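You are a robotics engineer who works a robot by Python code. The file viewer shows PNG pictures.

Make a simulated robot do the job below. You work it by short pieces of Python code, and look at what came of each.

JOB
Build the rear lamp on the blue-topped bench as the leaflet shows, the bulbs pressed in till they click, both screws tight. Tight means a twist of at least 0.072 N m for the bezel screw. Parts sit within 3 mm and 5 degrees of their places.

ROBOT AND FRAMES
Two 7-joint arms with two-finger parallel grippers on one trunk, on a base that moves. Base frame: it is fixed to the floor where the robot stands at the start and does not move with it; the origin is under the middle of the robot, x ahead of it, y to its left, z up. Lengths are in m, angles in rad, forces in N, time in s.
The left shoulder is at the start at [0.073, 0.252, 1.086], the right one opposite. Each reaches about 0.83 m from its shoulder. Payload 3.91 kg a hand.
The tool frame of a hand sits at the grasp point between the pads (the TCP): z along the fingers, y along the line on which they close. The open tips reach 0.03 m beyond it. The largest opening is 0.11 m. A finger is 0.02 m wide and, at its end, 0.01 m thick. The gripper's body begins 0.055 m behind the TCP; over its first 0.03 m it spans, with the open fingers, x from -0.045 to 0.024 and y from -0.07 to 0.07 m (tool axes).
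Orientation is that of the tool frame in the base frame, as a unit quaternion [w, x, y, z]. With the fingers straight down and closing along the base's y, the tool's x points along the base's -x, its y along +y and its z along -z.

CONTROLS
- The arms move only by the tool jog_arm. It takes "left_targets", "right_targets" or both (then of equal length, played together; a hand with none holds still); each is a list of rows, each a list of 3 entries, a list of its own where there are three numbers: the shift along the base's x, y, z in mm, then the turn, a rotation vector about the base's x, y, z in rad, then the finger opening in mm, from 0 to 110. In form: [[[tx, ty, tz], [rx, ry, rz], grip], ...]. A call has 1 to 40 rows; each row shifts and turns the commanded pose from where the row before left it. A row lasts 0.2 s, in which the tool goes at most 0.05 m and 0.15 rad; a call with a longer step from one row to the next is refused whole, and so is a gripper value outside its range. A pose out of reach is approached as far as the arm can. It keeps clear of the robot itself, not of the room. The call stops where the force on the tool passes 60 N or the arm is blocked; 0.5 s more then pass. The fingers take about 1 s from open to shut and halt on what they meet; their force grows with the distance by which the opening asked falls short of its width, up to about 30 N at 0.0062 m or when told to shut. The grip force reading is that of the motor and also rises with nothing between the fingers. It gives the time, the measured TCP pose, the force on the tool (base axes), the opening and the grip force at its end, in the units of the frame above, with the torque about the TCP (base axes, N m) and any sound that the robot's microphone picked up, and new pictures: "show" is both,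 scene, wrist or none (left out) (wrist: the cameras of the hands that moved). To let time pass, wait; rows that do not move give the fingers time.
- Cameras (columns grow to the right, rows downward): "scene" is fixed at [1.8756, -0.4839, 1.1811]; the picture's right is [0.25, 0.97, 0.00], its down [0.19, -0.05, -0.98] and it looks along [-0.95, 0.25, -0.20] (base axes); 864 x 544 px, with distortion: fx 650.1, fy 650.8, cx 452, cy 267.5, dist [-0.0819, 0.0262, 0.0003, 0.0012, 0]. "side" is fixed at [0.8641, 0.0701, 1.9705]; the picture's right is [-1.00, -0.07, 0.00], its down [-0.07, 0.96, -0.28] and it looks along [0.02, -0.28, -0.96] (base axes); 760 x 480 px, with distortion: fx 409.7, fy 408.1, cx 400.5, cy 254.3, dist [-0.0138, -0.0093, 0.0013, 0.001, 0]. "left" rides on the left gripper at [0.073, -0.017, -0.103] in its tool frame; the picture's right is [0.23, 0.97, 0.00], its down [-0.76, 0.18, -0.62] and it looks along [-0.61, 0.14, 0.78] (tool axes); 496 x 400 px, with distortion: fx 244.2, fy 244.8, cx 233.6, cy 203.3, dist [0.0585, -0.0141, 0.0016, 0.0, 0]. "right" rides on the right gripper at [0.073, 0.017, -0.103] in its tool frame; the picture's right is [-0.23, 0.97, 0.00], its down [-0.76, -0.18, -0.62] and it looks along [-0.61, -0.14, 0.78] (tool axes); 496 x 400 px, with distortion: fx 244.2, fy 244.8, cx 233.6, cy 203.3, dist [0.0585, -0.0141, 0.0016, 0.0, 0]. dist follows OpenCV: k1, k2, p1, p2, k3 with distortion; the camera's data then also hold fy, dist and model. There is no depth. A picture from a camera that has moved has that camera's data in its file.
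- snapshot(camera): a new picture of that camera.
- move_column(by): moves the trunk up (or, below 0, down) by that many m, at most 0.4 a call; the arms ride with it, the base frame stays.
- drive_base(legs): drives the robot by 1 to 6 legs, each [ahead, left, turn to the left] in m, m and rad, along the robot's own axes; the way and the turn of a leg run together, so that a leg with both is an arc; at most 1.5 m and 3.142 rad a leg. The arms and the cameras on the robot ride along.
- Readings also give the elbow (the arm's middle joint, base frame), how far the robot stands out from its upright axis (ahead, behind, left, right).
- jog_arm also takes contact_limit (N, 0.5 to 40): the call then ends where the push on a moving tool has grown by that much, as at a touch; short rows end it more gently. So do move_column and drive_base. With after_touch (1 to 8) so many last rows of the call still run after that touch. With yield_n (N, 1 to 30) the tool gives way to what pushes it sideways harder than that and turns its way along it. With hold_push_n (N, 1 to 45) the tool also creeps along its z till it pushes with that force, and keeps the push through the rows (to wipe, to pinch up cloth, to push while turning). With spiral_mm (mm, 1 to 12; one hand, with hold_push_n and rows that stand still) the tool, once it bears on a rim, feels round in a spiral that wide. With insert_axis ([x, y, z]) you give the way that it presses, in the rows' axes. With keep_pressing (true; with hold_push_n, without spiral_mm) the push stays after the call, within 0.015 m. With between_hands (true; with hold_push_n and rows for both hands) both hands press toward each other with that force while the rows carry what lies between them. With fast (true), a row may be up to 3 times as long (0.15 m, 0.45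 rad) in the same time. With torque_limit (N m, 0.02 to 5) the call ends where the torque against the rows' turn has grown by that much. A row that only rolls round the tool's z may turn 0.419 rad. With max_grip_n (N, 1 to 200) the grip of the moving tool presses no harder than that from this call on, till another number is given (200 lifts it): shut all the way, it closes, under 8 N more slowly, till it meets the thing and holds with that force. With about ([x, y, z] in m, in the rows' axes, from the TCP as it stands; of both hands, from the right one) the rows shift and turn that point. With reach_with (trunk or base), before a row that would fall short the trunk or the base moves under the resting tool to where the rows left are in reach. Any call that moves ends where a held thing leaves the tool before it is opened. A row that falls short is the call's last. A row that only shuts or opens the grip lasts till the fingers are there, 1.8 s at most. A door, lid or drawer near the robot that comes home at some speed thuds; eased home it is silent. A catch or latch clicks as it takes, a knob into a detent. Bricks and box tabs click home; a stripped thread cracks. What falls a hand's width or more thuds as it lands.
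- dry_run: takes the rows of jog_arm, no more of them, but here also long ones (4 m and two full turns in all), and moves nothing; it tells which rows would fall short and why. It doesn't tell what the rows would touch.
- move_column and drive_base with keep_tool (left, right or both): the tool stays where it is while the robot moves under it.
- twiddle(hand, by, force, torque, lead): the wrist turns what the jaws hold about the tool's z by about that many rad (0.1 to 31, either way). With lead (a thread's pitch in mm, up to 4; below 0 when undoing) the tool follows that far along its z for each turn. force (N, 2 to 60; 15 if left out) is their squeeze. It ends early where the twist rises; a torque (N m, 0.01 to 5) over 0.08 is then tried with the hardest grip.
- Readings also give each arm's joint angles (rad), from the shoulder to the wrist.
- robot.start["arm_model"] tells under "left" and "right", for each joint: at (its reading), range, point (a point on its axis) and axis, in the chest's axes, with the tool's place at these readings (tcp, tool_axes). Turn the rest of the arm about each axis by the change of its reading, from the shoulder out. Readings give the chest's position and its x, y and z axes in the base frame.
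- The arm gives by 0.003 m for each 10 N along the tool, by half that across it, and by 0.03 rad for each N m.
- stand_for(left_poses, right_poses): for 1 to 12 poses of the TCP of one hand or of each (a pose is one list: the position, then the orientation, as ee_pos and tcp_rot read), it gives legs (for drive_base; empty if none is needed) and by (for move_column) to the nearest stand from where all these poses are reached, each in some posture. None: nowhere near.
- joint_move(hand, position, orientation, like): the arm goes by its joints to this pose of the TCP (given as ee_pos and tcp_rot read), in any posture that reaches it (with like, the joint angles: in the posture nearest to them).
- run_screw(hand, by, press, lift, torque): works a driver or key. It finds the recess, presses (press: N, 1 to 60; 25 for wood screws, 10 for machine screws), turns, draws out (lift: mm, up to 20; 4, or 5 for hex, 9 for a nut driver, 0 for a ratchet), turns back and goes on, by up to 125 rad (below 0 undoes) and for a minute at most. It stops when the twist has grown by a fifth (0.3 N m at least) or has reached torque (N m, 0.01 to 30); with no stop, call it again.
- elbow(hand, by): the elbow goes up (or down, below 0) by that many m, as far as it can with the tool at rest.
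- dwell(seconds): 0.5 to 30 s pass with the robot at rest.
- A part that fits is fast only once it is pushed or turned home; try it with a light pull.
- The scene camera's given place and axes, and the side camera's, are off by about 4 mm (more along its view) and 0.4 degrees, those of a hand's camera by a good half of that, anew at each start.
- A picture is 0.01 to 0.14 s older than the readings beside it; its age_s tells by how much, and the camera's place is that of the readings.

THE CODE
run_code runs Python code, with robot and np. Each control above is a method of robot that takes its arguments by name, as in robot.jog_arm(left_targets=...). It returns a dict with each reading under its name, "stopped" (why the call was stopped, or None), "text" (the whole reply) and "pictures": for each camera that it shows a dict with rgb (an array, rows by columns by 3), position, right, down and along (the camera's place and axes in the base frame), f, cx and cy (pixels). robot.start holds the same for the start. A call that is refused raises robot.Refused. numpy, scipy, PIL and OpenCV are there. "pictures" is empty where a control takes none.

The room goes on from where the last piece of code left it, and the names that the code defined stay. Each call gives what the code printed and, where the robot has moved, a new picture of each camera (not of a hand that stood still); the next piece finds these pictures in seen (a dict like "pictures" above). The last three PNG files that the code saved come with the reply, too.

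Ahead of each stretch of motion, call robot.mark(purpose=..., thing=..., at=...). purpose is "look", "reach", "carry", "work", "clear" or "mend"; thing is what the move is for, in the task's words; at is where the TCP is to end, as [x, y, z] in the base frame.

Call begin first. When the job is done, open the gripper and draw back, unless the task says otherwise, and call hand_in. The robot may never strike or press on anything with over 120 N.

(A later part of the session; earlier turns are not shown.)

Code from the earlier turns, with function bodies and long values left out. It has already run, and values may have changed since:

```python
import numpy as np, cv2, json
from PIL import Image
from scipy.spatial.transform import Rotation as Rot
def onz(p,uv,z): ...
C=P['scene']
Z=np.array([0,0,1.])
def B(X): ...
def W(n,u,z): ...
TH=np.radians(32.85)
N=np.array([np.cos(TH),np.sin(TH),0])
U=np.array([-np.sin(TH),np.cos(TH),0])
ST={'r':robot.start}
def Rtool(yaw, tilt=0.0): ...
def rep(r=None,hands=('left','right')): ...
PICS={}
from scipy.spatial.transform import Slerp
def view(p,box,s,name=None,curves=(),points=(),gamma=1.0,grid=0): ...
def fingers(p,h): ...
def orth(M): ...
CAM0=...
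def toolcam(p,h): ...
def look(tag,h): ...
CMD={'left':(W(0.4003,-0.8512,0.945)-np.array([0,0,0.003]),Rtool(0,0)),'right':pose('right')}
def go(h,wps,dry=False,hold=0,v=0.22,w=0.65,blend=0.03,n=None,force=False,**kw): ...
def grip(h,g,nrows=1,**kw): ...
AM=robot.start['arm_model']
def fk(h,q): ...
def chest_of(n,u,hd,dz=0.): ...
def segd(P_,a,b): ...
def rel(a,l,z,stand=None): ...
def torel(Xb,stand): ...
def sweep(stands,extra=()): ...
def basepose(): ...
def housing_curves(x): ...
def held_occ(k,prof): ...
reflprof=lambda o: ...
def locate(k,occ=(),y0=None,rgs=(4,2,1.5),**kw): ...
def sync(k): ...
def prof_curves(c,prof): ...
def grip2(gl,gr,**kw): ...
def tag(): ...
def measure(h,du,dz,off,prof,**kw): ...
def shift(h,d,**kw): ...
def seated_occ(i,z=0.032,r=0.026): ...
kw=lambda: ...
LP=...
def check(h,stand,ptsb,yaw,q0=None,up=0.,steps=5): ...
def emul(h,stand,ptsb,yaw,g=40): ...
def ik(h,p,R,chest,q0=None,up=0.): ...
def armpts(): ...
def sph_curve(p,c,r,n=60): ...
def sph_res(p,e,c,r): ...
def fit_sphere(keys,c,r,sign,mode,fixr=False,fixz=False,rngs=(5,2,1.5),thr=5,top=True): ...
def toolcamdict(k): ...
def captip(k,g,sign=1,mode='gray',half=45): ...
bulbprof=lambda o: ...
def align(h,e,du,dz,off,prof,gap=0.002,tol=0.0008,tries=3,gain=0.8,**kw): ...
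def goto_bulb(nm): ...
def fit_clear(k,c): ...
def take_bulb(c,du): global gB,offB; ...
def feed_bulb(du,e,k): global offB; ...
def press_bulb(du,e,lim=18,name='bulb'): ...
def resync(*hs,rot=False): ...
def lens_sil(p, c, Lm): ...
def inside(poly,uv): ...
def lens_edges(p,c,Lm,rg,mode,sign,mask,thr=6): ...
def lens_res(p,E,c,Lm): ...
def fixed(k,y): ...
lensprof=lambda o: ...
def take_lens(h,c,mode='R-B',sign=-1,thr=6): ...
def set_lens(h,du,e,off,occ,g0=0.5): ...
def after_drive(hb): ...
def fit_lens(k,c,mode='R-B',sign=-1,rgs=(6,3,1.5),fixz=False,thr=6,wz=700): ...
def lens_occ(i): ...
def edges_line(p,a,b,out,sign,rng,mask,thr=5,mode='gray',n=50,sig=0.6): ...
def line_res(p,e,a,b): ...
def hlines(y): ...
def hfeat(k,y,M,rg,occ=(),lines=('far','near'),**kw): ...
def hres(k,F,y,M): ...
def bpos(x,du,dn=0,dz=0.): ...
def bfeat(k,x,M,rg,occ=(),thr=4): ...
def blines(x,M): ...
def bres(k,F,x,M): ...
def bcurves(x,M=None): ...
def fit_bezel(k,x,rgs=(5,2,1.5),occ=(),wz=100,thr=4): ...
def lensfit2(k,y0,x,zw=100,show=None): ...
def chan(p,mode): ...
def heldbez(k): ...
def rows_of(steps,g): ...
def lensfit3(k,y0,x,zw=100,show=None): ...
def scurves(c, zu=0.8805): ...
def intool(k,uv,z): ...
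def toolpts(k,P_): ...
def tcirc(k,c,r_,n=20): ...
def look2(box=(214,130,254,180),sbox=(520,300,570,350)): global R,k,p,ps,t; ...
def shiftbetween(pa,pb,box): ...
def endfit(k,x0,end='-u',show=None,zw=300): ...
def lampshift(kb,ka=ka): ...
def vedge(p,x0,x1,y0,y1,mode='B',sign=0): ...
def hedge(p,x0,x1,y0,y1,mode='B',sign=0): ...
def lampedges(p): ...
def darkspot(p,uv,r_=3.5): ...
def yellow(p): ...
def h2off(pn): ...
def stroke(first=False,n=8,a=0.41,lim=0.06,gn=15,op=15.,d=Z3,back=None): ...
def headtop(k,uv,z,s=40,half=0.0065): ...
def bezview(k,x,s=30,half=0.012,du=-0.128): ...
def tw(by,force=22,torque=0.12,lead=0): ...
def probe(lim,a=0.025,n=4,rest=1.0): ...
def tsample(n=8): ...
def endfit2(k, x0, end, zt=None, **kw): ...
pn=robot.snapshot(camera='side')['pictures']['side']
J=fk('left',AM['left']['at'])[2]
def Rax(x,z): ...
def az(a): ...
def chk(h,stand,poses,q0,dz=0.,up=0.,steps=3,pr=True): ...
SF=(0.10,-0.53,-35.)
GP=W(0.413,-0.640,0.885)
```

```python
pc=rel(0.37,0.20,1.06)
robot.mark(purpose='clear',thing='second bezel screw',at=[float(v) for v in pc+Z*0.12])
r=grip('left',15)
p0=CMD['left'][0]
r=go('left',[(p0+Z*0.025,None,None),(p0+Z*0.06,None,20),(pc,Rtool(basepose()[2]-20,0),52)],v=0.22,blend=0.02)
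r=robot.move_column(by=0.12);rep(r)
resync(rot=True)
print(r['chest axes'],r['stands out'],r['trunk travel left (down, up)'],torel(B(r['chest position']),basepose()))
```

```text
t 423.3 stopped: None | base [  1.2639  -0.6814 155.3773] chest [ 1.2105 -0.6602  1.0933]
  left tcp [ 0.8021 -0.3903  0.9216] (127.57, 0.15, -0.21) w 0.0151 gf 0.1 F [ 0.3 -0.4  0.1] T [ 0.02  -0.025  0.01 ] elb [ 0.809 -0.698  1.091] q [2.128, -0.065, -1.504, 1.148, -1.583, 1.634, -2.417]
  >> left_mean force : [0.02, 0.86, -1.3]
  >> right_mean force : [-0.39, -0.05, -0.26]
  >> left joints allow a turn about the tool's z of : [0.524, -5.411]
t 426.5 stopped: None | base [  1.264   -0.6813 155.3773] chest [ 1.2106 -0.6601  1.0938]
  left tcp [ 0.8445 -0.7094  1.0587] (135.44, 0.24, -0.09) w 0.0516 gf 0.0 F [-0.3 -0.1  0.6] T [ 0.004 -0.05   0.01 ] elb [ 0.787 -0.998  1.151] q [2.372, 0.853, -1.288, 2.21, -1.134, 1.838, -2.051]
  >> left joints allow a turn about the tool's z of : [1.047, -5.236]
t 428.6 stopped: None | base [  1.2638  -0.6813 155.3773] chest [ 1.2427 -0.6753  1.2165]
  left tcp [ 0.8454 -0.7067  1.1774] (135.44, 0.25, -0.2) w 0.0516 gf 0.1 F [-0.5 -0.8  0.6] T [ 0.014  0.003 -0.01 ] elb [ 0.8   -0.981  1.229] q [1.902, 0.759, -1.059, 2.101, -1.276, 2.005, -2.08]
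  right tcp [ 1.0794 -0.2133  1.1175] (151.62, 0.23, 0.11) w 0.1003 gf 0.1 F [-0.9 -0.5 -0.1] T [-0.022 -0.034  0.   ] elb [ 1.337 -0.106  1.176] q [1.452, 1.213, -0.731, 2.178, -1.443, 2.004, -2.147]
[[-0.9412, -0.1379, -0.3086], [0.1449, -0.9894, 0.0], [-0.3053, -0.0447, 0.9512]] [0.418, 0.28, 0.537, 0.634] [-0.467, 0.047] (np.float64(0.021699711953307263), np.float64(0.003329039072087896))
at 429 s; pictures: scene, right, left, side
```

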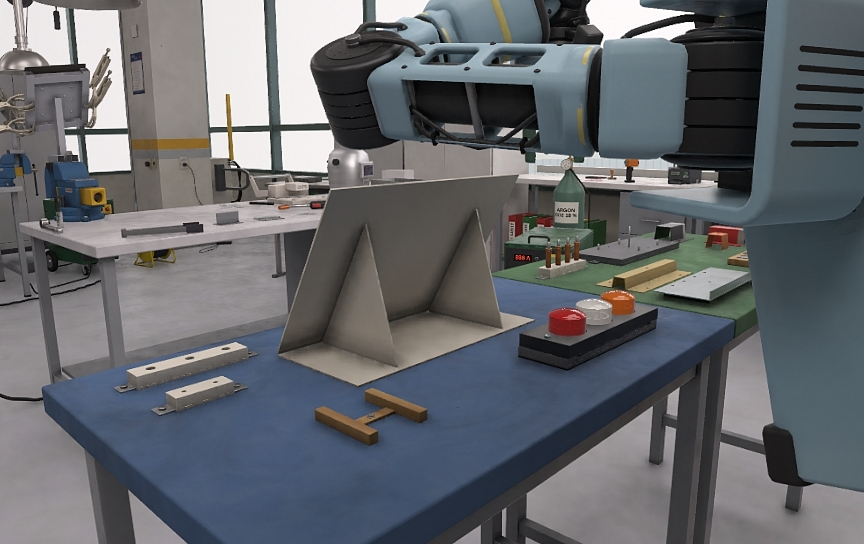

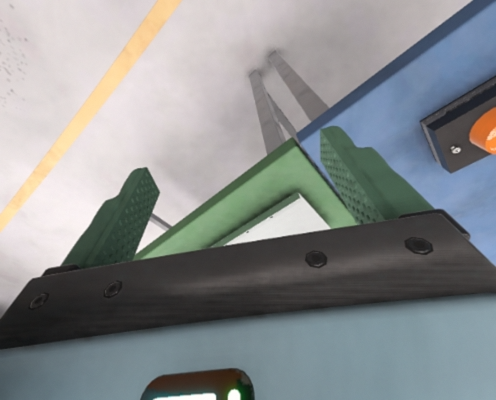

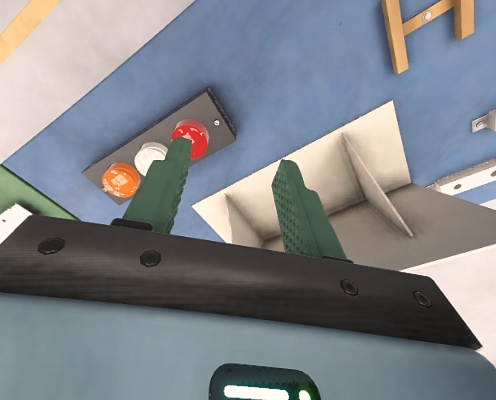

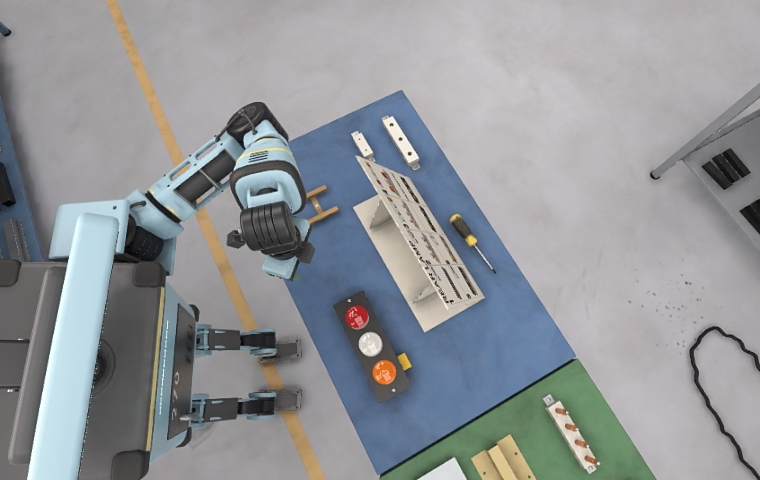

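```python
_bp=basepose();_Rb=Rot.from_euler('z',np.radians(_bp[2])+TH).as_matrix()
CHP=_Rb.T@(np.array(ST['r']['chest position'])-W(_bp[0],_bp[1],0));CHP[1]=0;CHR=orth(_Rb.T@np.array(ST['r']['chest axes']).T);print(CHP,CHR.round(3))
def chest_of(n,u,hd,dz=0.):
    Rb=Rot.from_euler('z',np.radians(hd)+TH).as_matrix();return W(n,u,0)+Rb@(CHP+[0,0,dz]),Rb@CHR
SF=(0.13,-0.54,-35.)
HO=rel(0.38,0.02,1.06,SF);print(B(HO))
def Rarm(a,pitch):
    # right hand holding the driver: yaw of the tip's direction a, tip pitched down by pitch
    return Rtool(a,-pitch)
for psi in(100,115):
    a_end=SF[2]+psi+180
    RA=Rarm(a_end,90);print('psi',psi,'x',B(RA[:,0]).round(2),'z',B(RA[:,2]).round(2))
    o=chk('right',SF,[(GP,Rtool(94.5,0)),(GP+Z*0.06,Rtool(100,0)),(GP+Z*0.13-U*0.04,Rarm(150,15)),(GP+Z*0.17-U*0.08,Rarm(215,50)),(HO-RA[:,2]*0.016,RA)],[2.1,0.6,-1.3,2.0,-1.5,1.6,2.6],0,steps=2,up=-0.02)
print(' left')
yb=SF[2]-20
o=chk('left',SF,[(HO+Z*0.058,Rtool(yb,0)),(W(0.50,-0.6,1.20),Rtool(yb+20,0)),(W(0.54,-0.44,1.20),Rtool(yb+60,0)),(W(0.68,-0.39,1.14),Rtool(yb+100,0)),(W(0.803,-0.39,1.068),Rtool(yb+150,0)),(W(0.80,-0.52,1.12),Rtool(yb+150,0)),(W(0.799,-0.646,1.066),Rtool(yb+150,0))],[2.2,0.6,-1.3,2.0,-1.5,1.6,-2],0,steps=2,up=-0.03)
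```

```text
[0.0217 0.     1.2165] [[ 0.951 -0.002  0.309]
 [ 0.002  1.     0.001]
 [-0.309  0.     0.951]]
[ 0.4527 -0.7416  1.06  ]
psi 100 x [0. 0. 1.] z [ 0.42  0.91 -0.  ]
  tcp [ 0.413 -0.64   0.885] err 0.000 clr 0.019 D 0.436 wrist rel [0.29 0.08 1.07] q [ 1.62 -0.01 -1.77  1.84 -1.88  1.46  2.78]
  tcp [ 0.413 -0.64   0.915] err 0.000 clr 0.034 D 0.428 wrist rel [0.29 0.08 1.1 ] q [ 1.66 -0.01 -1.72  1.87 -1.83  1.5   2.75]
  tcp [ 0.413 -0.64   0.945] err 0.000 clr 0.049 D 0.421 wrist rel [0.29 0.08 1.13] q [ 1.71 -0.01 -1.66  1.9  -1.77  1.54  2.71]
  tcp [ 0.413 -0.66   0.98 ] err 0.000 clr 0.072 D 0.398 wrist rel [0.28 0.07 1.17] q [ 1.76  0.01 -1.61  1.99 -1.82  1.66  2.33]
  tcp [ 0.413 -0.68   1.015] err 0.000 clr 0.095 D 0.369 wrist rel [0.26 0.04 1.2 ] q [ 1.8   0.07 -1.55  2.11 -1.88  1.72  1.92]
  tcp [ 0.413 -0.7    1.035] err 0.000 clr 0.116 D 0.297 wrist rel [ 0.25 -0.04  1.19] q [ 1.79  0.32 -1.56  2.37 -2.19  1.44  1.44]
  tcp [ 0.413 -0.72   1.055] err 0.000 clr 0.125 D 0.279 wrist rel [ 0.29 -0.12  1.18] q [ 1.74  0.65 -1.56  2.44 -2.26  0.9   0.75]
  tcp [ 0.429 -0.738  1.058] err 0.000 clr 0.102 D 0.328 wrist rel [ 0.35 -0.17  1.12] q [ 1.6   0.8  -1.57  2.26 -1.73  0.32 -0.08]
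  tcp [ 0.446 -0.756  1.06 ] err 0.000 clr 0.072 D 0.409 wrist rel [ 0.42 -0.18  1.06] q [ 1.48  0.75 -1.54  1.95 -0.16  0.54 -1.81]
psi 115 x [0. 0. 1.] z [ 0.17  0.98 -0.  ]
  tcp [ 0.413 -0.64   0.885] err 0.000 clr 0.019 D 0.436 wrist rel [0.29 0.08 1.07] q [ 1.62 -0.01 -1.77  1.84 -1.88  1.46  2.78]
  tcp [ 0.413 -0.64   0.915] err 0.000 clr 0.034 D 0.428 wrist rel [0.29 0.08 1.1 ] q [ 1.66 -0.01 -1.72  1.87 -1.83  1.5   2.75]
  tcp [ 0.413 -0.64   0.945] err 0.000 clr 0.049 D 0.421 wrist rel [0.29 0.08 1.13] q [ 1.71 -0.01 -1.66  1.9  -1.77  1.54  2.71]
  tcp [ 0.413 -0.66   0.98 ] err 0.000 clr 0.072 D 0.398 wrist rel [0.28 0.07 1.17] q [ 1.76  0.01 -1.61  1.99 -1.82  1.66  2.33]
  tcp [ 0.413 -0.68   1.015] err 0.000 clr 0.095 D 0.369 wrist rel [0.26 0.04 1.2 ] q [ 1.8   0.07 -1.55  2.11 -1.88  1.72  1.92]
  tcp [ 0.413 -0.7    1.035] err 0.000 clr 0.116 D 0.297 wrist rel [ 0.25 -0.04  1.19] q [ 1.79  0.32 -1.56  2.37 -2.19  1.44  1.44]
  tcp [ 0.413 -0.72   1.055] err 0.000 clr 0.125 D 0.279 wrist rel [ 0.29 -0.12  1.18] q [ 1.74  0.65 -1.56  2.44 -2.26  0.9   0.75]
  tcp [ 0.431 -0.739  1.058] err 0.000 clr 0.095 D 0.354 wrist rel [ 0.37 -0.17  1.12] q [ 1.61  0.78 -1.55  2.17 -1.19  0.4  -0.62]
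  tcp [ 0.45  -0.757  1.06 ] err 0.000 clr 0.056 D 0.460 wrist rel [ 0.47 -0.17  1.06] q [ 1.52  0.64 -1.53  1.74 -0.22  0.9  -1.74]
 left
  tcp [ 0.453 -0.742  1.118] err 0.000 clr 0.052 D 0.423 wrist rel [0.38 0.02 1.31] q [ 1.93  0.29 -1.32  1.89 -1.44  1.8  -1.86]
  tcp [ 0.476 -0.671  1.159] err 0.000 clr 0.086 D 0.383 wrist rel [0.36 0.09 1.35] q [ 2.01  0.5  -1.25  2.06 -1.29  1.85 -1.7 ]
  tcp [ 0.5 -0.6  1.2] err 0.000 clr 0.113 D 0.359 wrist rel [0.34 0.16 1.39] q [ 2.11  0.72 -1.21  2.15 -1.13  1.89 -1.61]
  tcp [ 0.52 -0.52  1.2 ] err 0.000 clr 0.100 D 0.323 wrist rel [0.31 0.24 1.39] q [ 2.22  1.01 -1.27  2.28 -1.04  1.87 -1.41]
  tcp [ 0.54 -0.44  1.2 ] err 0.000 clr 0.092 D 0.305 wrist rel [0.28 0.32 1.39] q [ 2.62  1.31 -1.67  2.34 -0.99  1.86 -1.33]
  tcp [ 0.61  -0.415  1.17 ] err 0.000 clr 0.051 D 0.343 wrist rel [0.32 0.38 1.36] q [ 2.73  1.4  -1.96  2.21 -1.19  1.85 -1.26]
  tcp [ 0.68 -0.39  1.14] err 0.000 clr 0.053 D 0.393 wrist rel [0.36 0.44 1.33] q [ 2.54  1.44 -1.9   2.02 -1.35  1.82 -1.16]
  tcp [ 0.741 -0.39   1.104] err 0.000 clr 0.075 D 0.443 wrist rel [0.41 0.47 1.29] q [ 2.02  1.38 -1.47  1.81 -1.49  1.79 -0.87]
  tcp [ 0.803 -0.39   1.068] err 0.000 clr 0.121 D 0.499 wrist rel [0.47 0.51 1.26] q [ 1.78  1.27 -1.3   1.55 -1.6   1.74 -0.6 ]
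  tcp [ 0.801 -0.455  1.094] err 0.000 clr 0.104 D 0.509 wrist rel [0.5  0.45 1.28] q [ 1.9   1.12 -1.38  1.5  -1.58  1.78 -0.49]
  tcp [ 0.8  -0.52  1.12] err 0.000 clr 0.107 D 0.528 wrist rel [0.54 0.4  1.31] q [ 1.96  0.95 -1.39  1.4  -1.57  1.82 -0.42]
  tcp [ 0.8   -0.583  1.093] err 0.000 clr 0.089 D 0.546 wrist rel [0.57 0.35 1.28] q [ 1.89  0.79 -1.35  1.3  -1.63  1.79 -0.37]
  tcp [ 0.799 -0.646  1.066] err 0.000 clr 0.049 D 0.572 wrist rel [0.61 0.3  1.26] q [ 1.84  0.61 -1.33  1.13 -1.7   1.75 -0.36]
at 429 s; pictures: none, as the robot has not moved
```

```python
def RA_of(a,pitch): return Rtool(a+180,pitch)     # camera on the tip's side; +x is the tip's direction
SF=(0.13,-0.54,-35.)
HO=rel(0.375,0.01,1.05,SF)
a_end=SF[2]+258;RA=RA_of(a_end,55);dvec=RA[:,0];print('HO',B(HO),'d',B(dvec).round(2),'tip',B(HO+dvec*0.117))
A_way=[(GP,RA_of(94.5,0)),(GP+Z*0.05,RA_of(96,0)),(GP+Z*0.12-U*0.04+N*0.01,RA_of(150,14)),(HO-RA[:,2]*0.016,RA)]
o=chk('right',SF,A_way,[2.1,0.6,-1.3,2.0,-1.5,1.6,-0.4],0,steps=2,up=-0.03)
def RB_of(roll):
    side=np.cross(dvec,RA[:,2]);side*=-np.sign(side@az(SF[2]))    # towards the chest
    return Rax(np.cos(np.radians(roll))*side+np.sin(np.radians(roll))*RA[:,2],dvec)
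RBh=RB_of(30);PB=HO-dvec*0.058
B_way=[(PB,RBh),(PB-dvec*0.07,RBh),(W(0.51,-0.58,1.20),Rtool(SF[2],0)),(W(0.545,-0.44,1.20),Rtool(SF[2]+40,0)),(W(0.68,-0.39,1.14),Rtool(SF[2]+80,0)),(W(0.803,-0.39,1.068),Rtool(SF[2]+125,0)),(W(0.80,-0.52,1.12),Rtool(SF[2]+125,0)),(W(0.799,-0.646,1.066),Rtool(SF[2]+125,0))]
o=chk('left',SF,B_way,[2.2,0.6,-1.3,2.0,-1.5,1.6,-2],0,steps=1,up=-0.03)
def tohere(p_,R_,stand):
    cur=basepose();pb=B(p_);a,l=torel(pb,stand);return rel(a,l,pb[2]),Rot.from_euler('z',cur[2]-stand[2],degrees=True).as_matrix()@R_
def emul2(h,stand,poses,g):
    p_,R_=CMD[h];rows=[]
    for i,(p1,R1) in enumerate(poses):
        p1,R1=tohere(p1,R1,stand);rows.append([[float(v) for v in (p1-p_)*1000],[float(v) for v in Rot.from_matrix(R1@R_.T).as_rotvec()],float(g[i] if np.iterable(g) else g)]);p_,R_=p1,R1
    return rows
Aw=[(GP+Z*0.1,RA_of(94.5,0))]+A_way
print('right',robot.dry_run(right_targets=emul2('right',SF,Aw,32))['text'])
print('left',robot.dry_run(left_targets=emul2('left',SF,B_way[1:],32))['text'])
Lw=[(PB-dvec*0.10+az(SF[2]+90)*0.08,RBh)]*len(Aw)+[(PB-dvec*0.07,RBh),(PB-dvec*0.03,RBh),(PB,RBh)]
print('both',robot.dry_run(left_targets=emul2('left',SF,Lw,50),right_targets=emul2('right',SF,Aw+[Aw[-1]]*3,32))['text'])
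```

```text
HO [ 0.4429 -0.7469  1.05  ] d [-0.42 -0.39 -0.82] tip [ 0.3938 -0.7927  0.9542]
  tcp [ 0.413 -0.64   0.885] err 0.000 clr 0.019 D 0.436 wrist rel [0.29 0.08 1.07] q [ 1.58 -0.01 -1.74  1.84 -1.91  1.5  -0.37]
  tcp [ 0.413 -0.64   0.91 ] err 0.000 clr 0.031 D 0.429 wrist rel [0.29 0.08 1.1 ] q [ 1.62 -0.01 -1.7   1.87 -1.86  1.53 -0.37]
  tcp [ 0.413 -0.64   0.935] err 0.000 clr 0.044 D 0.423 wrist rel [0.29 0.08 1.12] q [ 1.66 -0.01 -1.65  1.89 -1.81  1.57 -0.37]
  tcp [ 0.418 -0.66   0.97 ] err 0.000 clr 0.062 D 0.405 wrist rel [0.28 0.07 1.16] q [ 1.71  0.01 -1.6   1.97 -1.85  1.67 -0.81]
  tcp [ 0.423 -0.68   1.005] err 0.000 clr 0.080 D 0.382 wrist rel [0.27 0.05 1.19] q [ 1.76  0.06 -1.54  2.06 -1.91  1.73 -1.26]
  tcp [ 0.428 -0.718  1.032] err 0.000 clr 0.102 D 0.306 wrist rel [ 0.28 -0.06  1.19] q [ 1.74  0.41 -1.53  2.34 -2.21  1.33 -1.86]
  tcp [ 0.433 -0.756  1.059] err 0.000 clr 0.106 D 0.317 wrist rel [ 0.34 -0.16  1.17] q [ 1.66  0.76 -1.48  2.3  -1.95  0.68 -2.88]
  tcp [ 0.467 -0.724  1.098] err 0.000 clr 0.042 D 0.381 wrist rel [0.4  0.15 1.25] q [ 1.84  0.69 -1.38  2.06 -1.28  1.17 -2.53]
  tcp [ 0.497 -0.697  1.155] err 0.000 clr 0.061 D 0.391 wrist rel [0.41 0.19 1.31] q [ 1.96  0.78 -1.34  2.02 -1.1   1.26 -2.61]
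  tcp [ 0.51 -0.58  1.2 ] err 0.000 clr 0.106 D 0.351 wrist rel [0.33 0.19 1.39] q [ 2.13  0.79 -1.22  2.18 -1.11  1.89 -1.65]
  tcp [ 0.545 -0.44   1.2  ] err 0.000 clr 0.090 D 0.309 wrist rel [0.28 0.32 1.39] q [ 2.62  1.31 -1.68  2.33 -1.    1.86 -1.35]
  tcp [ 0.68 -0.39  1.14] err 0.000 clr 0.053 D 0.393 wrist rel [0.36 0.44 1.33] q [ 2.54  1.44 -1.9   2.02 -1.35  1.82 -1.16]
  tcp [ 0.803 -0.39   1.068] err 0.000 clr 0.121 D 0.499 wrist rel [0.47 0.51 1.26] q [ 1.78  1.27 -1.3   1.55 -1.6   1.74 -0.69]
  tcp [ 0.8  -0.52  1.12] err 0.000 clr 0.107 D 0.528 wrist rel [0.54 0.4  1.31] q [ 1.96  0.95 -1.39  1.4  -1.57  1.82 -0.5 ]
  tcp [ 0.799 -0.646  1.066] err 0.000 clr 0.049 D 0.572 wrist rel [0.61 0.3  1.26] q [ 1.84  0.61 -1.33  1.13 -1.7   1.75 -0.45]
right every row is in reach
left every row is in reach
both every row is in reach
at 429 s; pictures: scene, side
```

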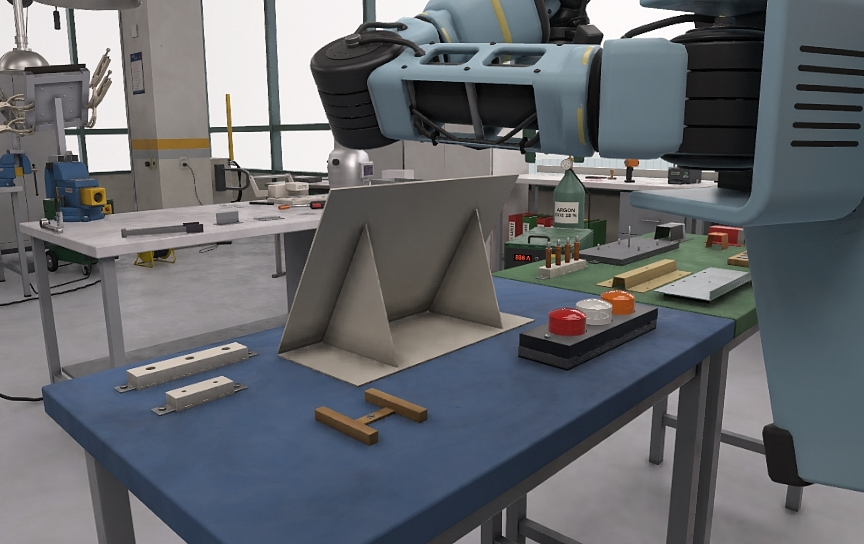

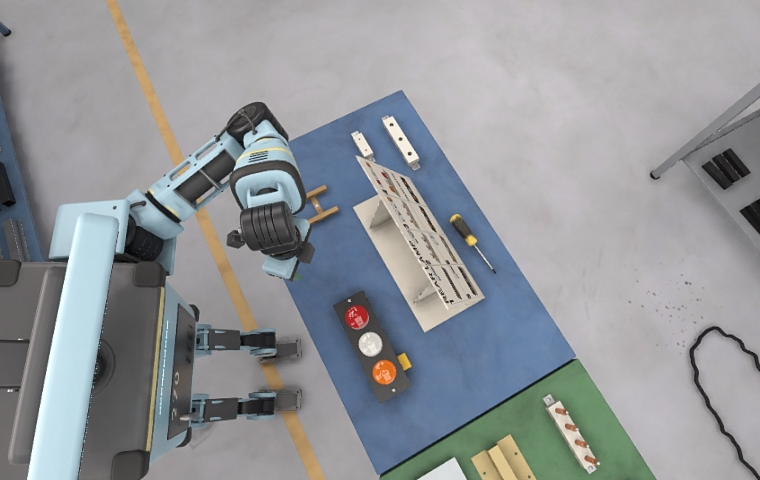

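```python
legs=sweep([(1.24,-1.41,138),(0.04,-1.43,45),SF],armpts())
print(np.round(armpts(),2))
```

```text
legs [[-0.382  0.624 -0.303]
 [ 0.013  1.343 -1.623]
 [ 0.182  0.954 -1.396]] len [0.73, 1.34, 0.97] 
 body-bench [0.003 0.233 0.    0.131 0.118 0.331 0.56 ] 
 arm-leaflet [0.145 0.263 0.185 0.186 0.398 0.461 0.549 0.638]
[[ 0.37  0.2   1.24]
 [ 0.37  0.2   1.37]
 [ 0.33  0.33  1.3 ]
 [ 0.3   0.47  1.23]
 [ 0.36 -0.35  1.18]
 [ 0.36 -0.35  1.31]
 [ 0.27 -0.45  1.24]
 [ 0.17 -0.55  1.18]]
at 429 s; pictures: none, as the robot has not moved
```

```python
psn=robot.snapshot(camera='scene')['pictures']['scene']
cur=basepose()
cs=[np.array([rel(a,l,z_) for z_ in np.arange(0.7,1.1,0.01)]) for a,l in((0.0,0.18),(0.05,0.18),(0.1,0.18))]+[np.array([rel(a,l,0.85) for a in(0,0.05,0.1) for l in np.arange(-0.18,0.181,0.02)])]
view(psn,(640,150,864,544),2.4,'a.png',curves=cs)
```

```text
at 429 s; pictures: a.png
```

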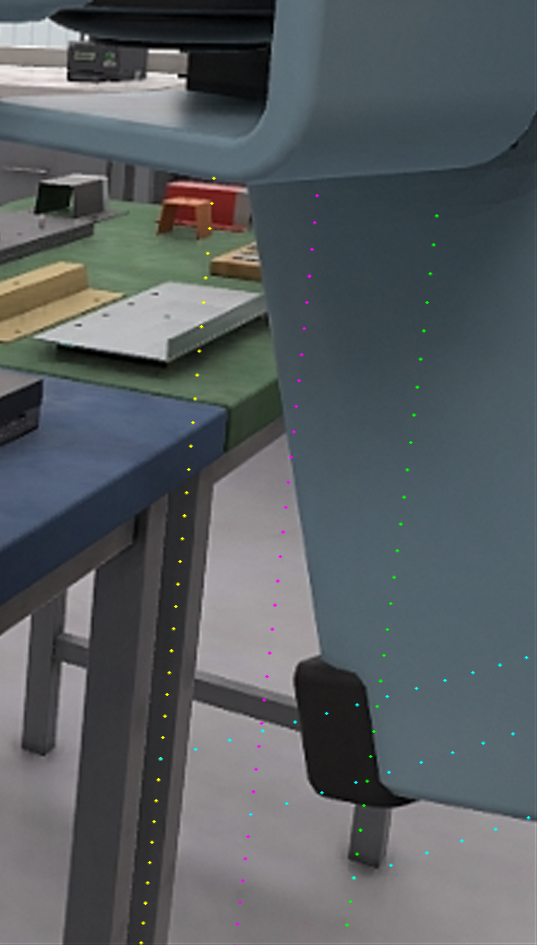

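```python
robot.mark(purpose='reach',thing='screwdriver',at=[float(v) for v in GP])
r=robot.drive_base(legs=[[float(v) for v in l] for l in legs]);rep(r)
resync(rot=True)
tg_=tag();pr_=look(tg_,'right');pl_=look(tg_,'left')
```

```text
t 453.8 stopped: None | base [  0.1649  -0.5301 -35.0845] chest [ 0.1787 -0.5399  1.2164]
  left tcp [ 0.5792 -0.584   1.1781] (-55.22, 0.25, -0.07) w 0.0516 gf 0.1 F [-0.7 -0.   0.9] T [0. 0. 0.] elb [ 0.674 -0.324  1.228] q [1.904, 0.759, -1.058, 2.103, -1.276, 2.005, -2.077]
  right tcp [ 0.255  -1.0257  1.1183] (-38.92, -0.12, 0.11) w 0.1003 gf 0.1 F [ 1.2 -0.4  0.6] T [ 0.014  0.003 -0.02 ] elb [-0.016 -1.084  1.178] q [1.457, 1.208, -0.733, 2.173, -1.44, 2.012, -2.143]
  >> cut short : leg 2, 3
   cam-derived tcp [ 0.2547 -1.0259  1.1194] (-38.95, -0.21, 0.07) | cmd [ 0.2547 -1.0259  1.1194] (-38.95, -0.21, 0.07)
   cam-derived tcp [ 0.5778 -0.5844  1.1782] (-55.3, 0.3, -0.13) | cmd [ 0.5778 -0.5844  1.1782] (-55.3, 0.3, -0.13)
at 454 s; pictures: scene, right, left, side
```

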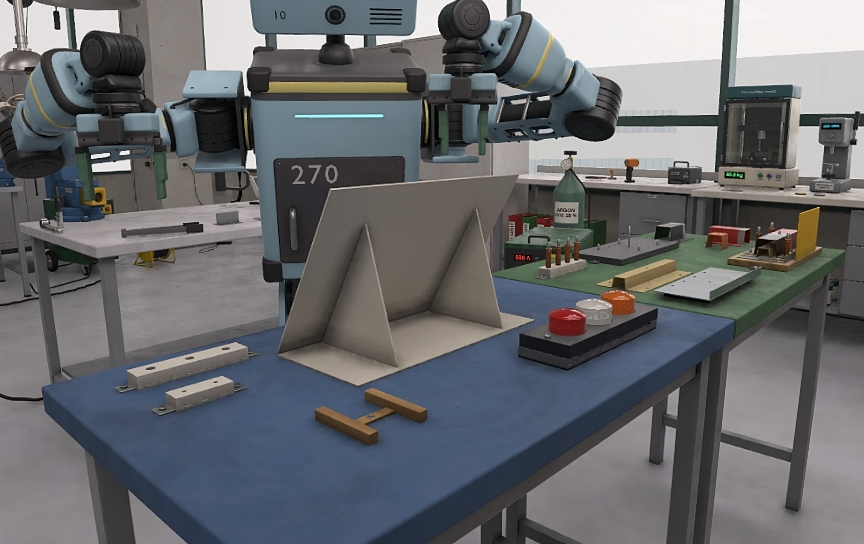

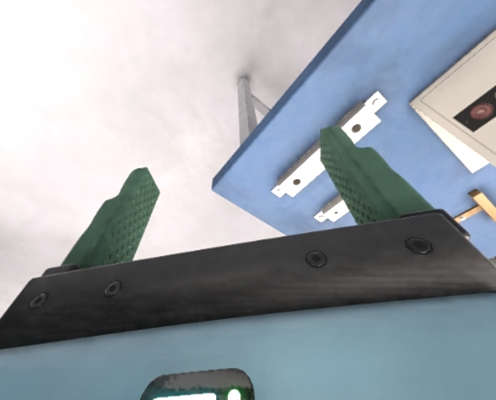

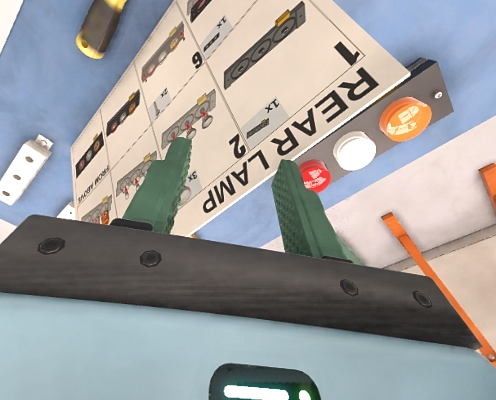

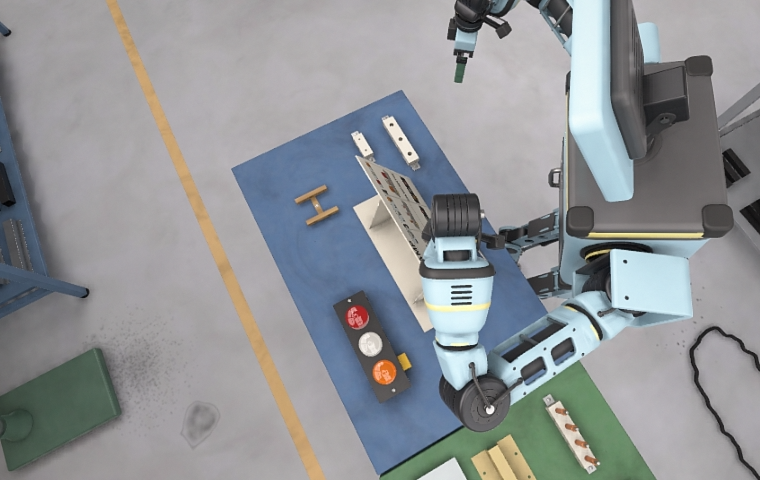

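```python
print([l for l in r['text'].split('\n') if not l.startswith(('left_','right_'))])
SF=tuple(basepose())
HO=rel(0.355,0.015,1.07,SF)
a_end=SF[2]+255;RA=RA_of(a_end,52);dvec=RA[:,0];print('HO',B(HO),'d',B(dvec).round(2),'tip',B(HO+dvec*0.117))
A_way=[(GP,RA_of(94.5,0)),(GP+Z*0.05,RA_of(96,0)),(GP+Z*0.125-U*0.05+N*0.025,RA_of(150,14)),(HO-RA[:,2]*0.016,RA)]
o=chk('right',SF,A_way,[2.1,0.6,-1.3,2.0,-1.5,1.6,-0.4],0,steps=2,up=-0.03)
RBh=RB_of(25);PB=HO-dvec*0.058
B_way=[(PB,RBh),(PB-dvec*0.07,RBh),(W(0.53,-0.58,1.22),Rtool(SF[2],0)),(W(0.56,-0.44,1.22),Rtool(SF[2]+40,0)),(W(0.68,-0.39,1.16),Rtool(SF[2]+80,0)),(W(0.803,-0.39,1.068),Rtool(SF[2]+125,0)),(W(0.80,-0.52,1.12),Rtool(SF[2]+125,0)),(W(0.799,-0.646,1.066),Rtool(SF[2]+125,0))]
o=chk('left',SF,B_way,[2.2,0.6,-1.3,2.0,-1.5,1.6,-2],0,steps=1,up=-0.03)
Aw=[(W(0.36,-0.8,1.04),RA_of(110,0)),(GP+Z*0.08,RA_of(94.5,0))]+A_way
print('right',robot.dry_run(right_targets=emul2('right',SF,Aw,32))['text'])
print('left',robot.dry_run(left_targets=emul2('left',SF,B_way[1:],32))['text'])
Lw=[CMD['left']]*len(Aw)+[(PB-dvec*0.07,RBh),(PB-dvec*0.03,RBh),(PB,RBh)]
print('both',robot.dry_run(left_targets=emul2('left',SF,Lw,50),right_targets=emul2('right',SF,Aw+[Aw[-1]]*3,32))['text'])
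DB=W(0.419,-0.728,0.867);DT=W(0.403,-0.523,0.867)
def dcurves(b,tp):
    d=(tp-b)/np.linalg.norm(tp-b);e1=np.cross(d,[0.3,0.2,0.9]);e1/=np.linalg.norm(e1);e2=np.cross(d,e1);a=np.linspace(0,2*np.pi,30,endpoint=False)[:,None]
    return [np.linspace(b,tp,60),np.concatenate([b+d*s+r_*(np.cos(a)*e1+np.sin(a)*e2) for s,r_ in((0.008,0.0155),(0.075,0.013),(0.098,0.015))])]
view(pl_,(40,0,170,90),7,'a.png',curves=dcurves(DB,DT))
```

```text
['time: 453.8', 'trunk travel left (down, up): [-0.466, 0.048]', 'robot x, y, heading: [0.4261, -0.3559, -0.039]', 'stands out: [0.417, 0.28, 0.537, 0.633]', 'chest position: [0.443, -0.3566, 1.2164]', 'chest axes: [[0.9506, -0.0403, -0.3079], [0.0423, 0.9991, -0.0002], [0.3076, -0.0128, 0.9514]]', 'cut short: leg 2, 3']
HO [ 0.464  -0.7219  1.07  ] d [-0.47 -0.4  -0.79] tip [ 0.4088 -0.7681  0.9778]
  tcp [ 0.413 -0.64   0.885] err 0.000 clr 0.019 D 0.402 wrist rel [0.27 0.05 1.07] q [ 1.58  0.06 -1.76  1.98 -1.93  1.5  -0.29]
  tcp [ 0.413 -0.64   0.91 ] err 0.000 clr 0.031 D 0.394 wrist rel [0.27 0.05 1.1 ] q [ 1.62  0.05 -1.72  2.01 -1.88  1.54 -0.29]
  tcp [ 0.413 -0.64   0.935] err 0.000 clr 0.044 D 0.388 wrist rel [0.27 0.05 1.12] q [ 1.66  0.05 -1.67  2.03 -1.82  1.57 -0.29]
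  tcp [ 0.425 -0.665  0.972] err 0.000 clr 0.057 D 0.375 wrist rel [0.27 0.04 1.16] q [ 1.71  0.08 -1.6   2.09 -1.85  1.68 -0.76]
  tcp [ 0.438 -0.69   1.01 ] err 0.000 clr 0.070 D 0.357 wrist rel [0.27 0.02 1.19] q [ 1.76  0.14 -1.53  2.15 -1.89  1.74 -1.25]
  tcp [ 0.446 -0.71   1.045] err 0.000 clr 0.092 D 0.292 wrist rel [ 0.27 -0.06  1.2 ] q [ 1.77  0.42 -1.5   2.39 -2.15  1.4  -1.82]
  tcp [ 0.454 -0.73   1.08 ] err 0.000 clr 0.100 D 0.294 wrist rel [ 0.31 -0.14  1.2 ] q [ 1.73  0.72 -1.46  2.38 -2.02  0.82 -2.66]
  tcp [ 0.491 -0.699  1.116] err 0.000 clr 0.041 D 0.370 wrist rel [0.39 0.16 1.27] q [ 1.87  0.73 -1.37  2.11 -1.18  1.15 -2.5 ]
  tcp [ 0.524 -0.671  1.171] err 0.000 clr 0.049 D 0.385 wrist rel [0.41 0.2  1.32] q [ 1.98  0.82 -1.34  2.05 -1.    1.25 -2.6 ]
  tcp [ 0.53 -0.58  1.22] err 0.000 clr 0.110 D 0.359 wrist rel [0.33 0.17 1.41] q [ 2.16  0.73 -1.18  2.14 -1.07  1.91 -1.59]
  tcp [ 0.56 -0.44  1.22] err 0.000 clr 0.101 D 0.309 wrist rel [0.27 0.3  1.41] q [ 2.58  1.24 -1.55  2.33 -0.92  1.89 -1.25]
  tcp [ 0.68 -0.39  1.16] err 0.000 clr 0.066 D 0.368 wrist rel [0.34 0.41 1.35] q [ 2.76  1.43 -2.05  2.11 -1.26  1.84 -1.05]
  tcp [ 0.803 -0.39   1.068] err 0.000 clr 0.121 D 0.465 wrist rel [0.44 0.48 1.26] q [ 1.77  1.32 -1.29  1.71 -1.57  1.74 -0.57]
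  tcp [ 0.8  -0.52  1.12] err 0.000 clr 0.107 D 0.499 wrist rel [0.51 0.37 1.31] q [ 1.97  0.98 -1.39  1.55 -1.53  1.82 -0.38]
  tcp [ 0.799 -0.646  1.066] err 0.000 clr 0.069 D 0.547 wrist rel [0.59 0.27 1.26] q [ 1.84  0.64 -1.35  1.29 -1.66  1.75 -0.32]
right every row is in reach
left every row is in reach
both every row is in reach
at 454 s; pictures: scene, side, a.png
```

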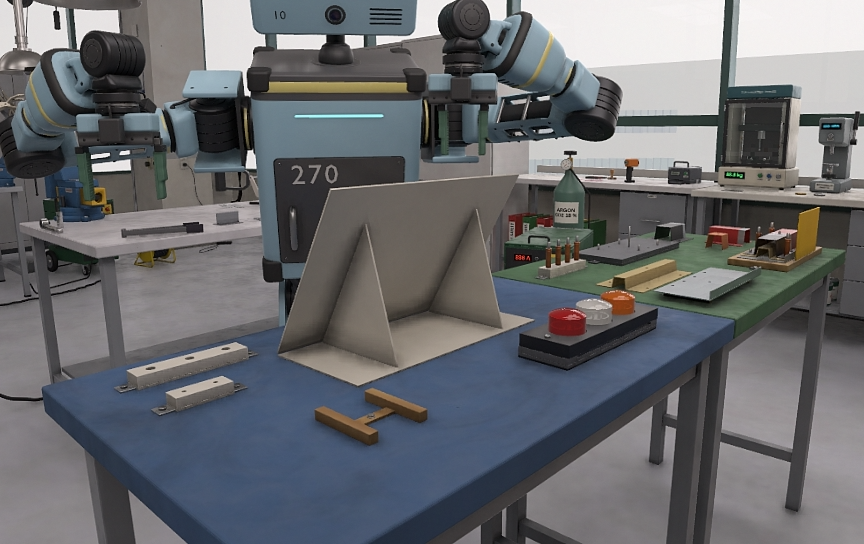

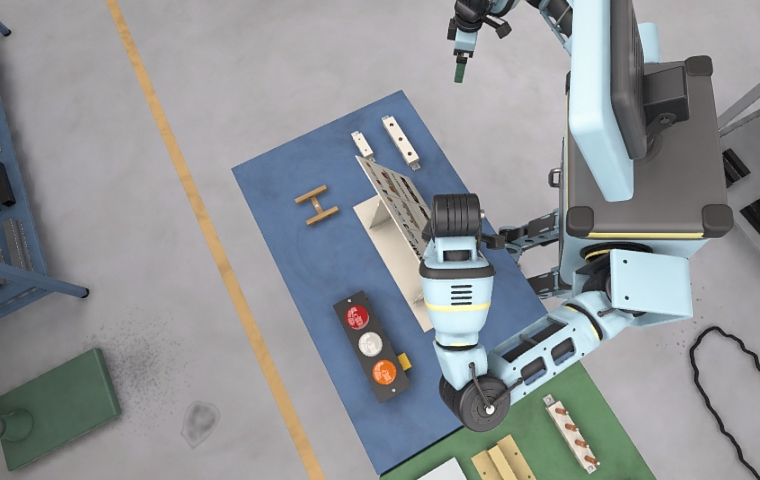

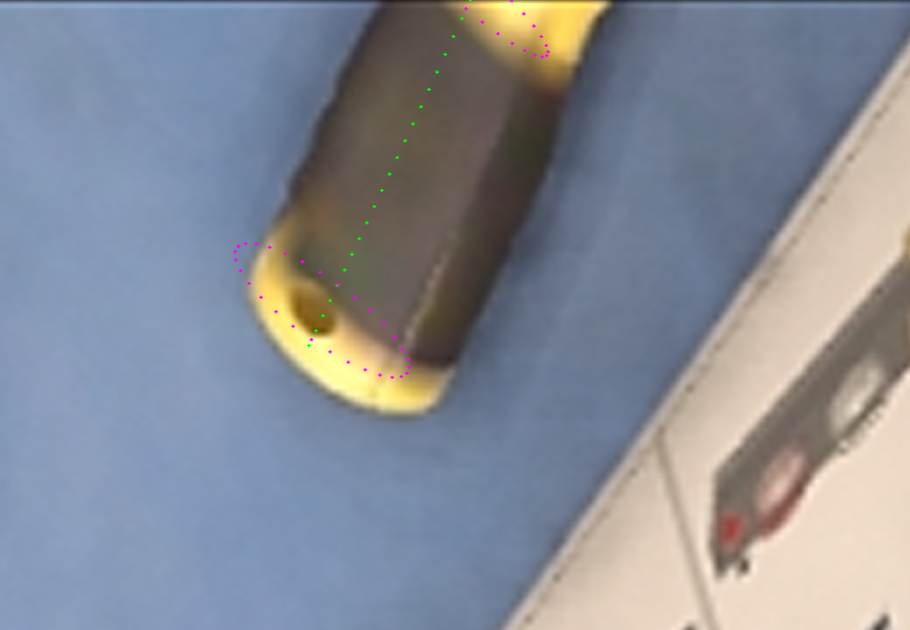

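```python
GP=W(0.418,-0.642,0.885)
r=go('right',[(W(0.37,-0.78,1.03),RA_of(104,0),70),(GP+Z*0.085-U*0.01,RA_of(94.5,0),60),(GP+Z*0.06,None,None)],hold=3,v=0.22)
tg_=tag();p=look(tg_,'right');k=tg_+'_right';t,R=toolcam(p,'right');K_d0=k
pl_=look(tg_,'left')
view(p,(120,0,380,260),3.6,'a.png',curves=dcurves(DB+N*0.005,DT+N*0.005)+fingers(p,'right'),grid=20)
```

```text
t 457.1 stopped: None | base [  0.1649  -0.5301 -35.0845] chest [ 0.1806 -0.5412  1.2169]
  right tcp [ 0.4206 -0.6408  0.943 ] (-85.67, 0.05, -0.36) w 0.0598 gf 0.1 F [0.  0.9 0.5] T [-0.003  0.014  0.01 ] elb [ 0.319 -0.932  1.114] q [1.599, 0.049, -1.592, 2.002, -1.841, 1.66, -0.319]
  >> left_mean force : [-0.23, -0.07, -0.31]
  >> right_mean force : [-0.21, -0.19, -0.48]
  >> right joints allow a turn about the tool's z of : [3.491, -2.618]
   cam-derived tcp [ 0.4209 -0.6423  0.9432] (-85.58, -0.06, -0.28) | cmd [ 0.418 -0.642  0.945] (-85.5, 0.0, 0.0)
   cam-derived tcp [ 0.5779 -0.5847  1.1781] (-55.31, 0.3, -0.13) | cmd [ 0.5778 -0.5844  1.1782] (-55.3, 0.3, -0.13)
at 457 s; pictures: scene, right, side, a.png
```

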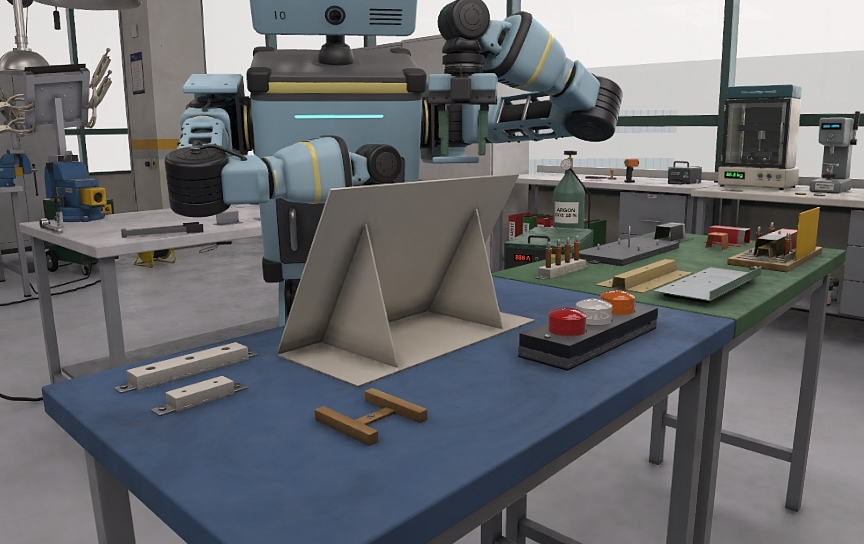

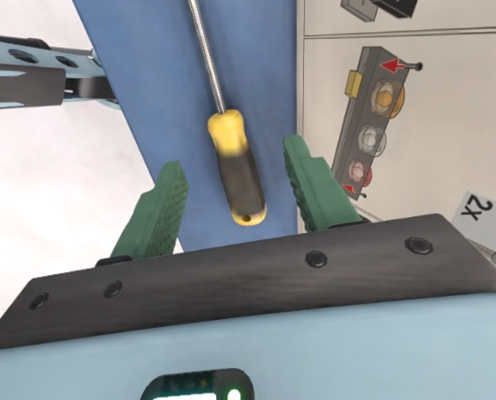

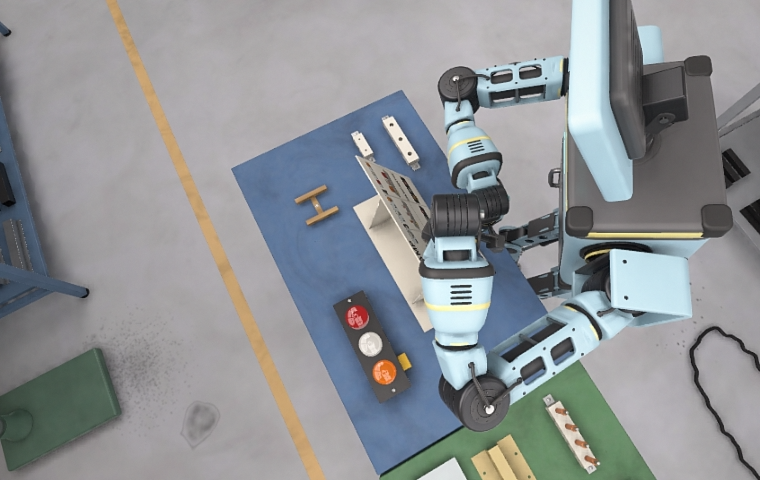

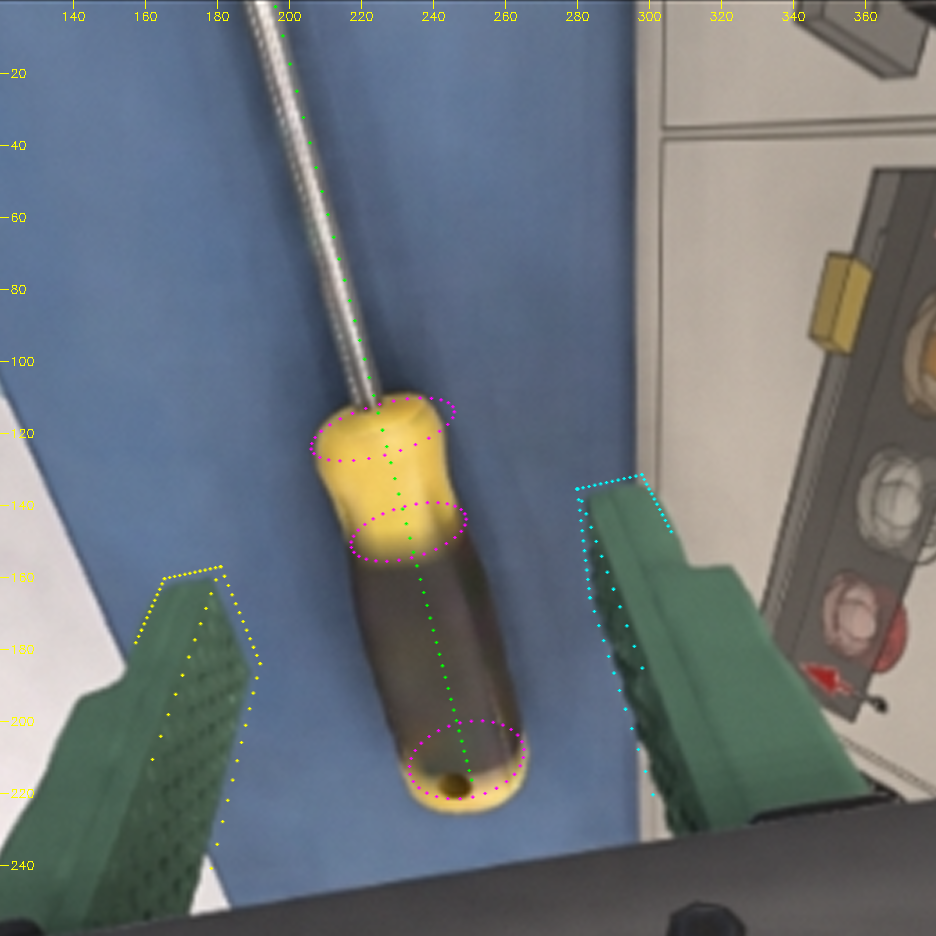

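```python
k=tag();p=look(k,'right');rep()
view(p,(0,0,496,400),2,'a.png',curves=dcurves(DB,DT),points=[W(0.418,-0.642,0.867)])
s=robot.snapshot(camera='side')['pictures']['side'];c=robot.snapshot(camera='scene')['pictures']['scene']
Image.fromarray(s['rgb']).resize((1520,960),Image.BICUBIC).save('b.png');Image.fromarray(c['rgb']).resize((1728,1088),Image.BICUBIC).save('c.png')
print(B(DB),B(DT),B(GP) if np.ndim(GP) else GP, B(HO),B(dvec))
```

```text
cam-derived tcp [ 0.4209 -0.6423  0.9432] (-85.58, -0.06, -0.28) | cmd [ 0.418 -0.642  0.945] (-85.5, 0.0, 0.0)
t 457.1 stopped: None | base [  0.1649  -0.5301 -35.0845] chest [ 0.1806 -0.5412  1.2169]
  left tcp [ 0.5794 -0.5845  1.178 ] (-55.22, 0.25, -0.07) w 0.0516 gf 0.0 F [-0.   0.7  0.5] T [-0.025  0.016  0.   ] elb [ 0.674 -0.325  1.229] q [1.906, 0.757, -1.058, 2.103, -1.274, 2.007, -2.075]
  right tcp [ 0.4206 -0.6408  0.943 ] (-85.67, 0.05, -0.36) w 0.0598 gf 0.1 F [0.  0.9 0.5] T [-0.003  0.014  0.01 ] elb [ 0.319 -0.932  1.114] q [1.599, 0.049, -1.592, 2.002, -1.841, 1.66, -0.319]
  >> left_mean force : [-0.23, -0.07, -0.31]
  >> right_mean force : [-0.21, -0.19, -0.48]
  >> right joints allow a turn about the tool's z of : [3.491, -2.618]
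[ 0.419 -0.728  0.867] [ 0.403 -0.523  0.867] [ 0.418 -0.642  0.885] [ 0.464  -0.7219  1.07  ] [-0.4722 -0.395  -0.788 ]
at 457 s; pictures: a.png, b.png, c.png
```

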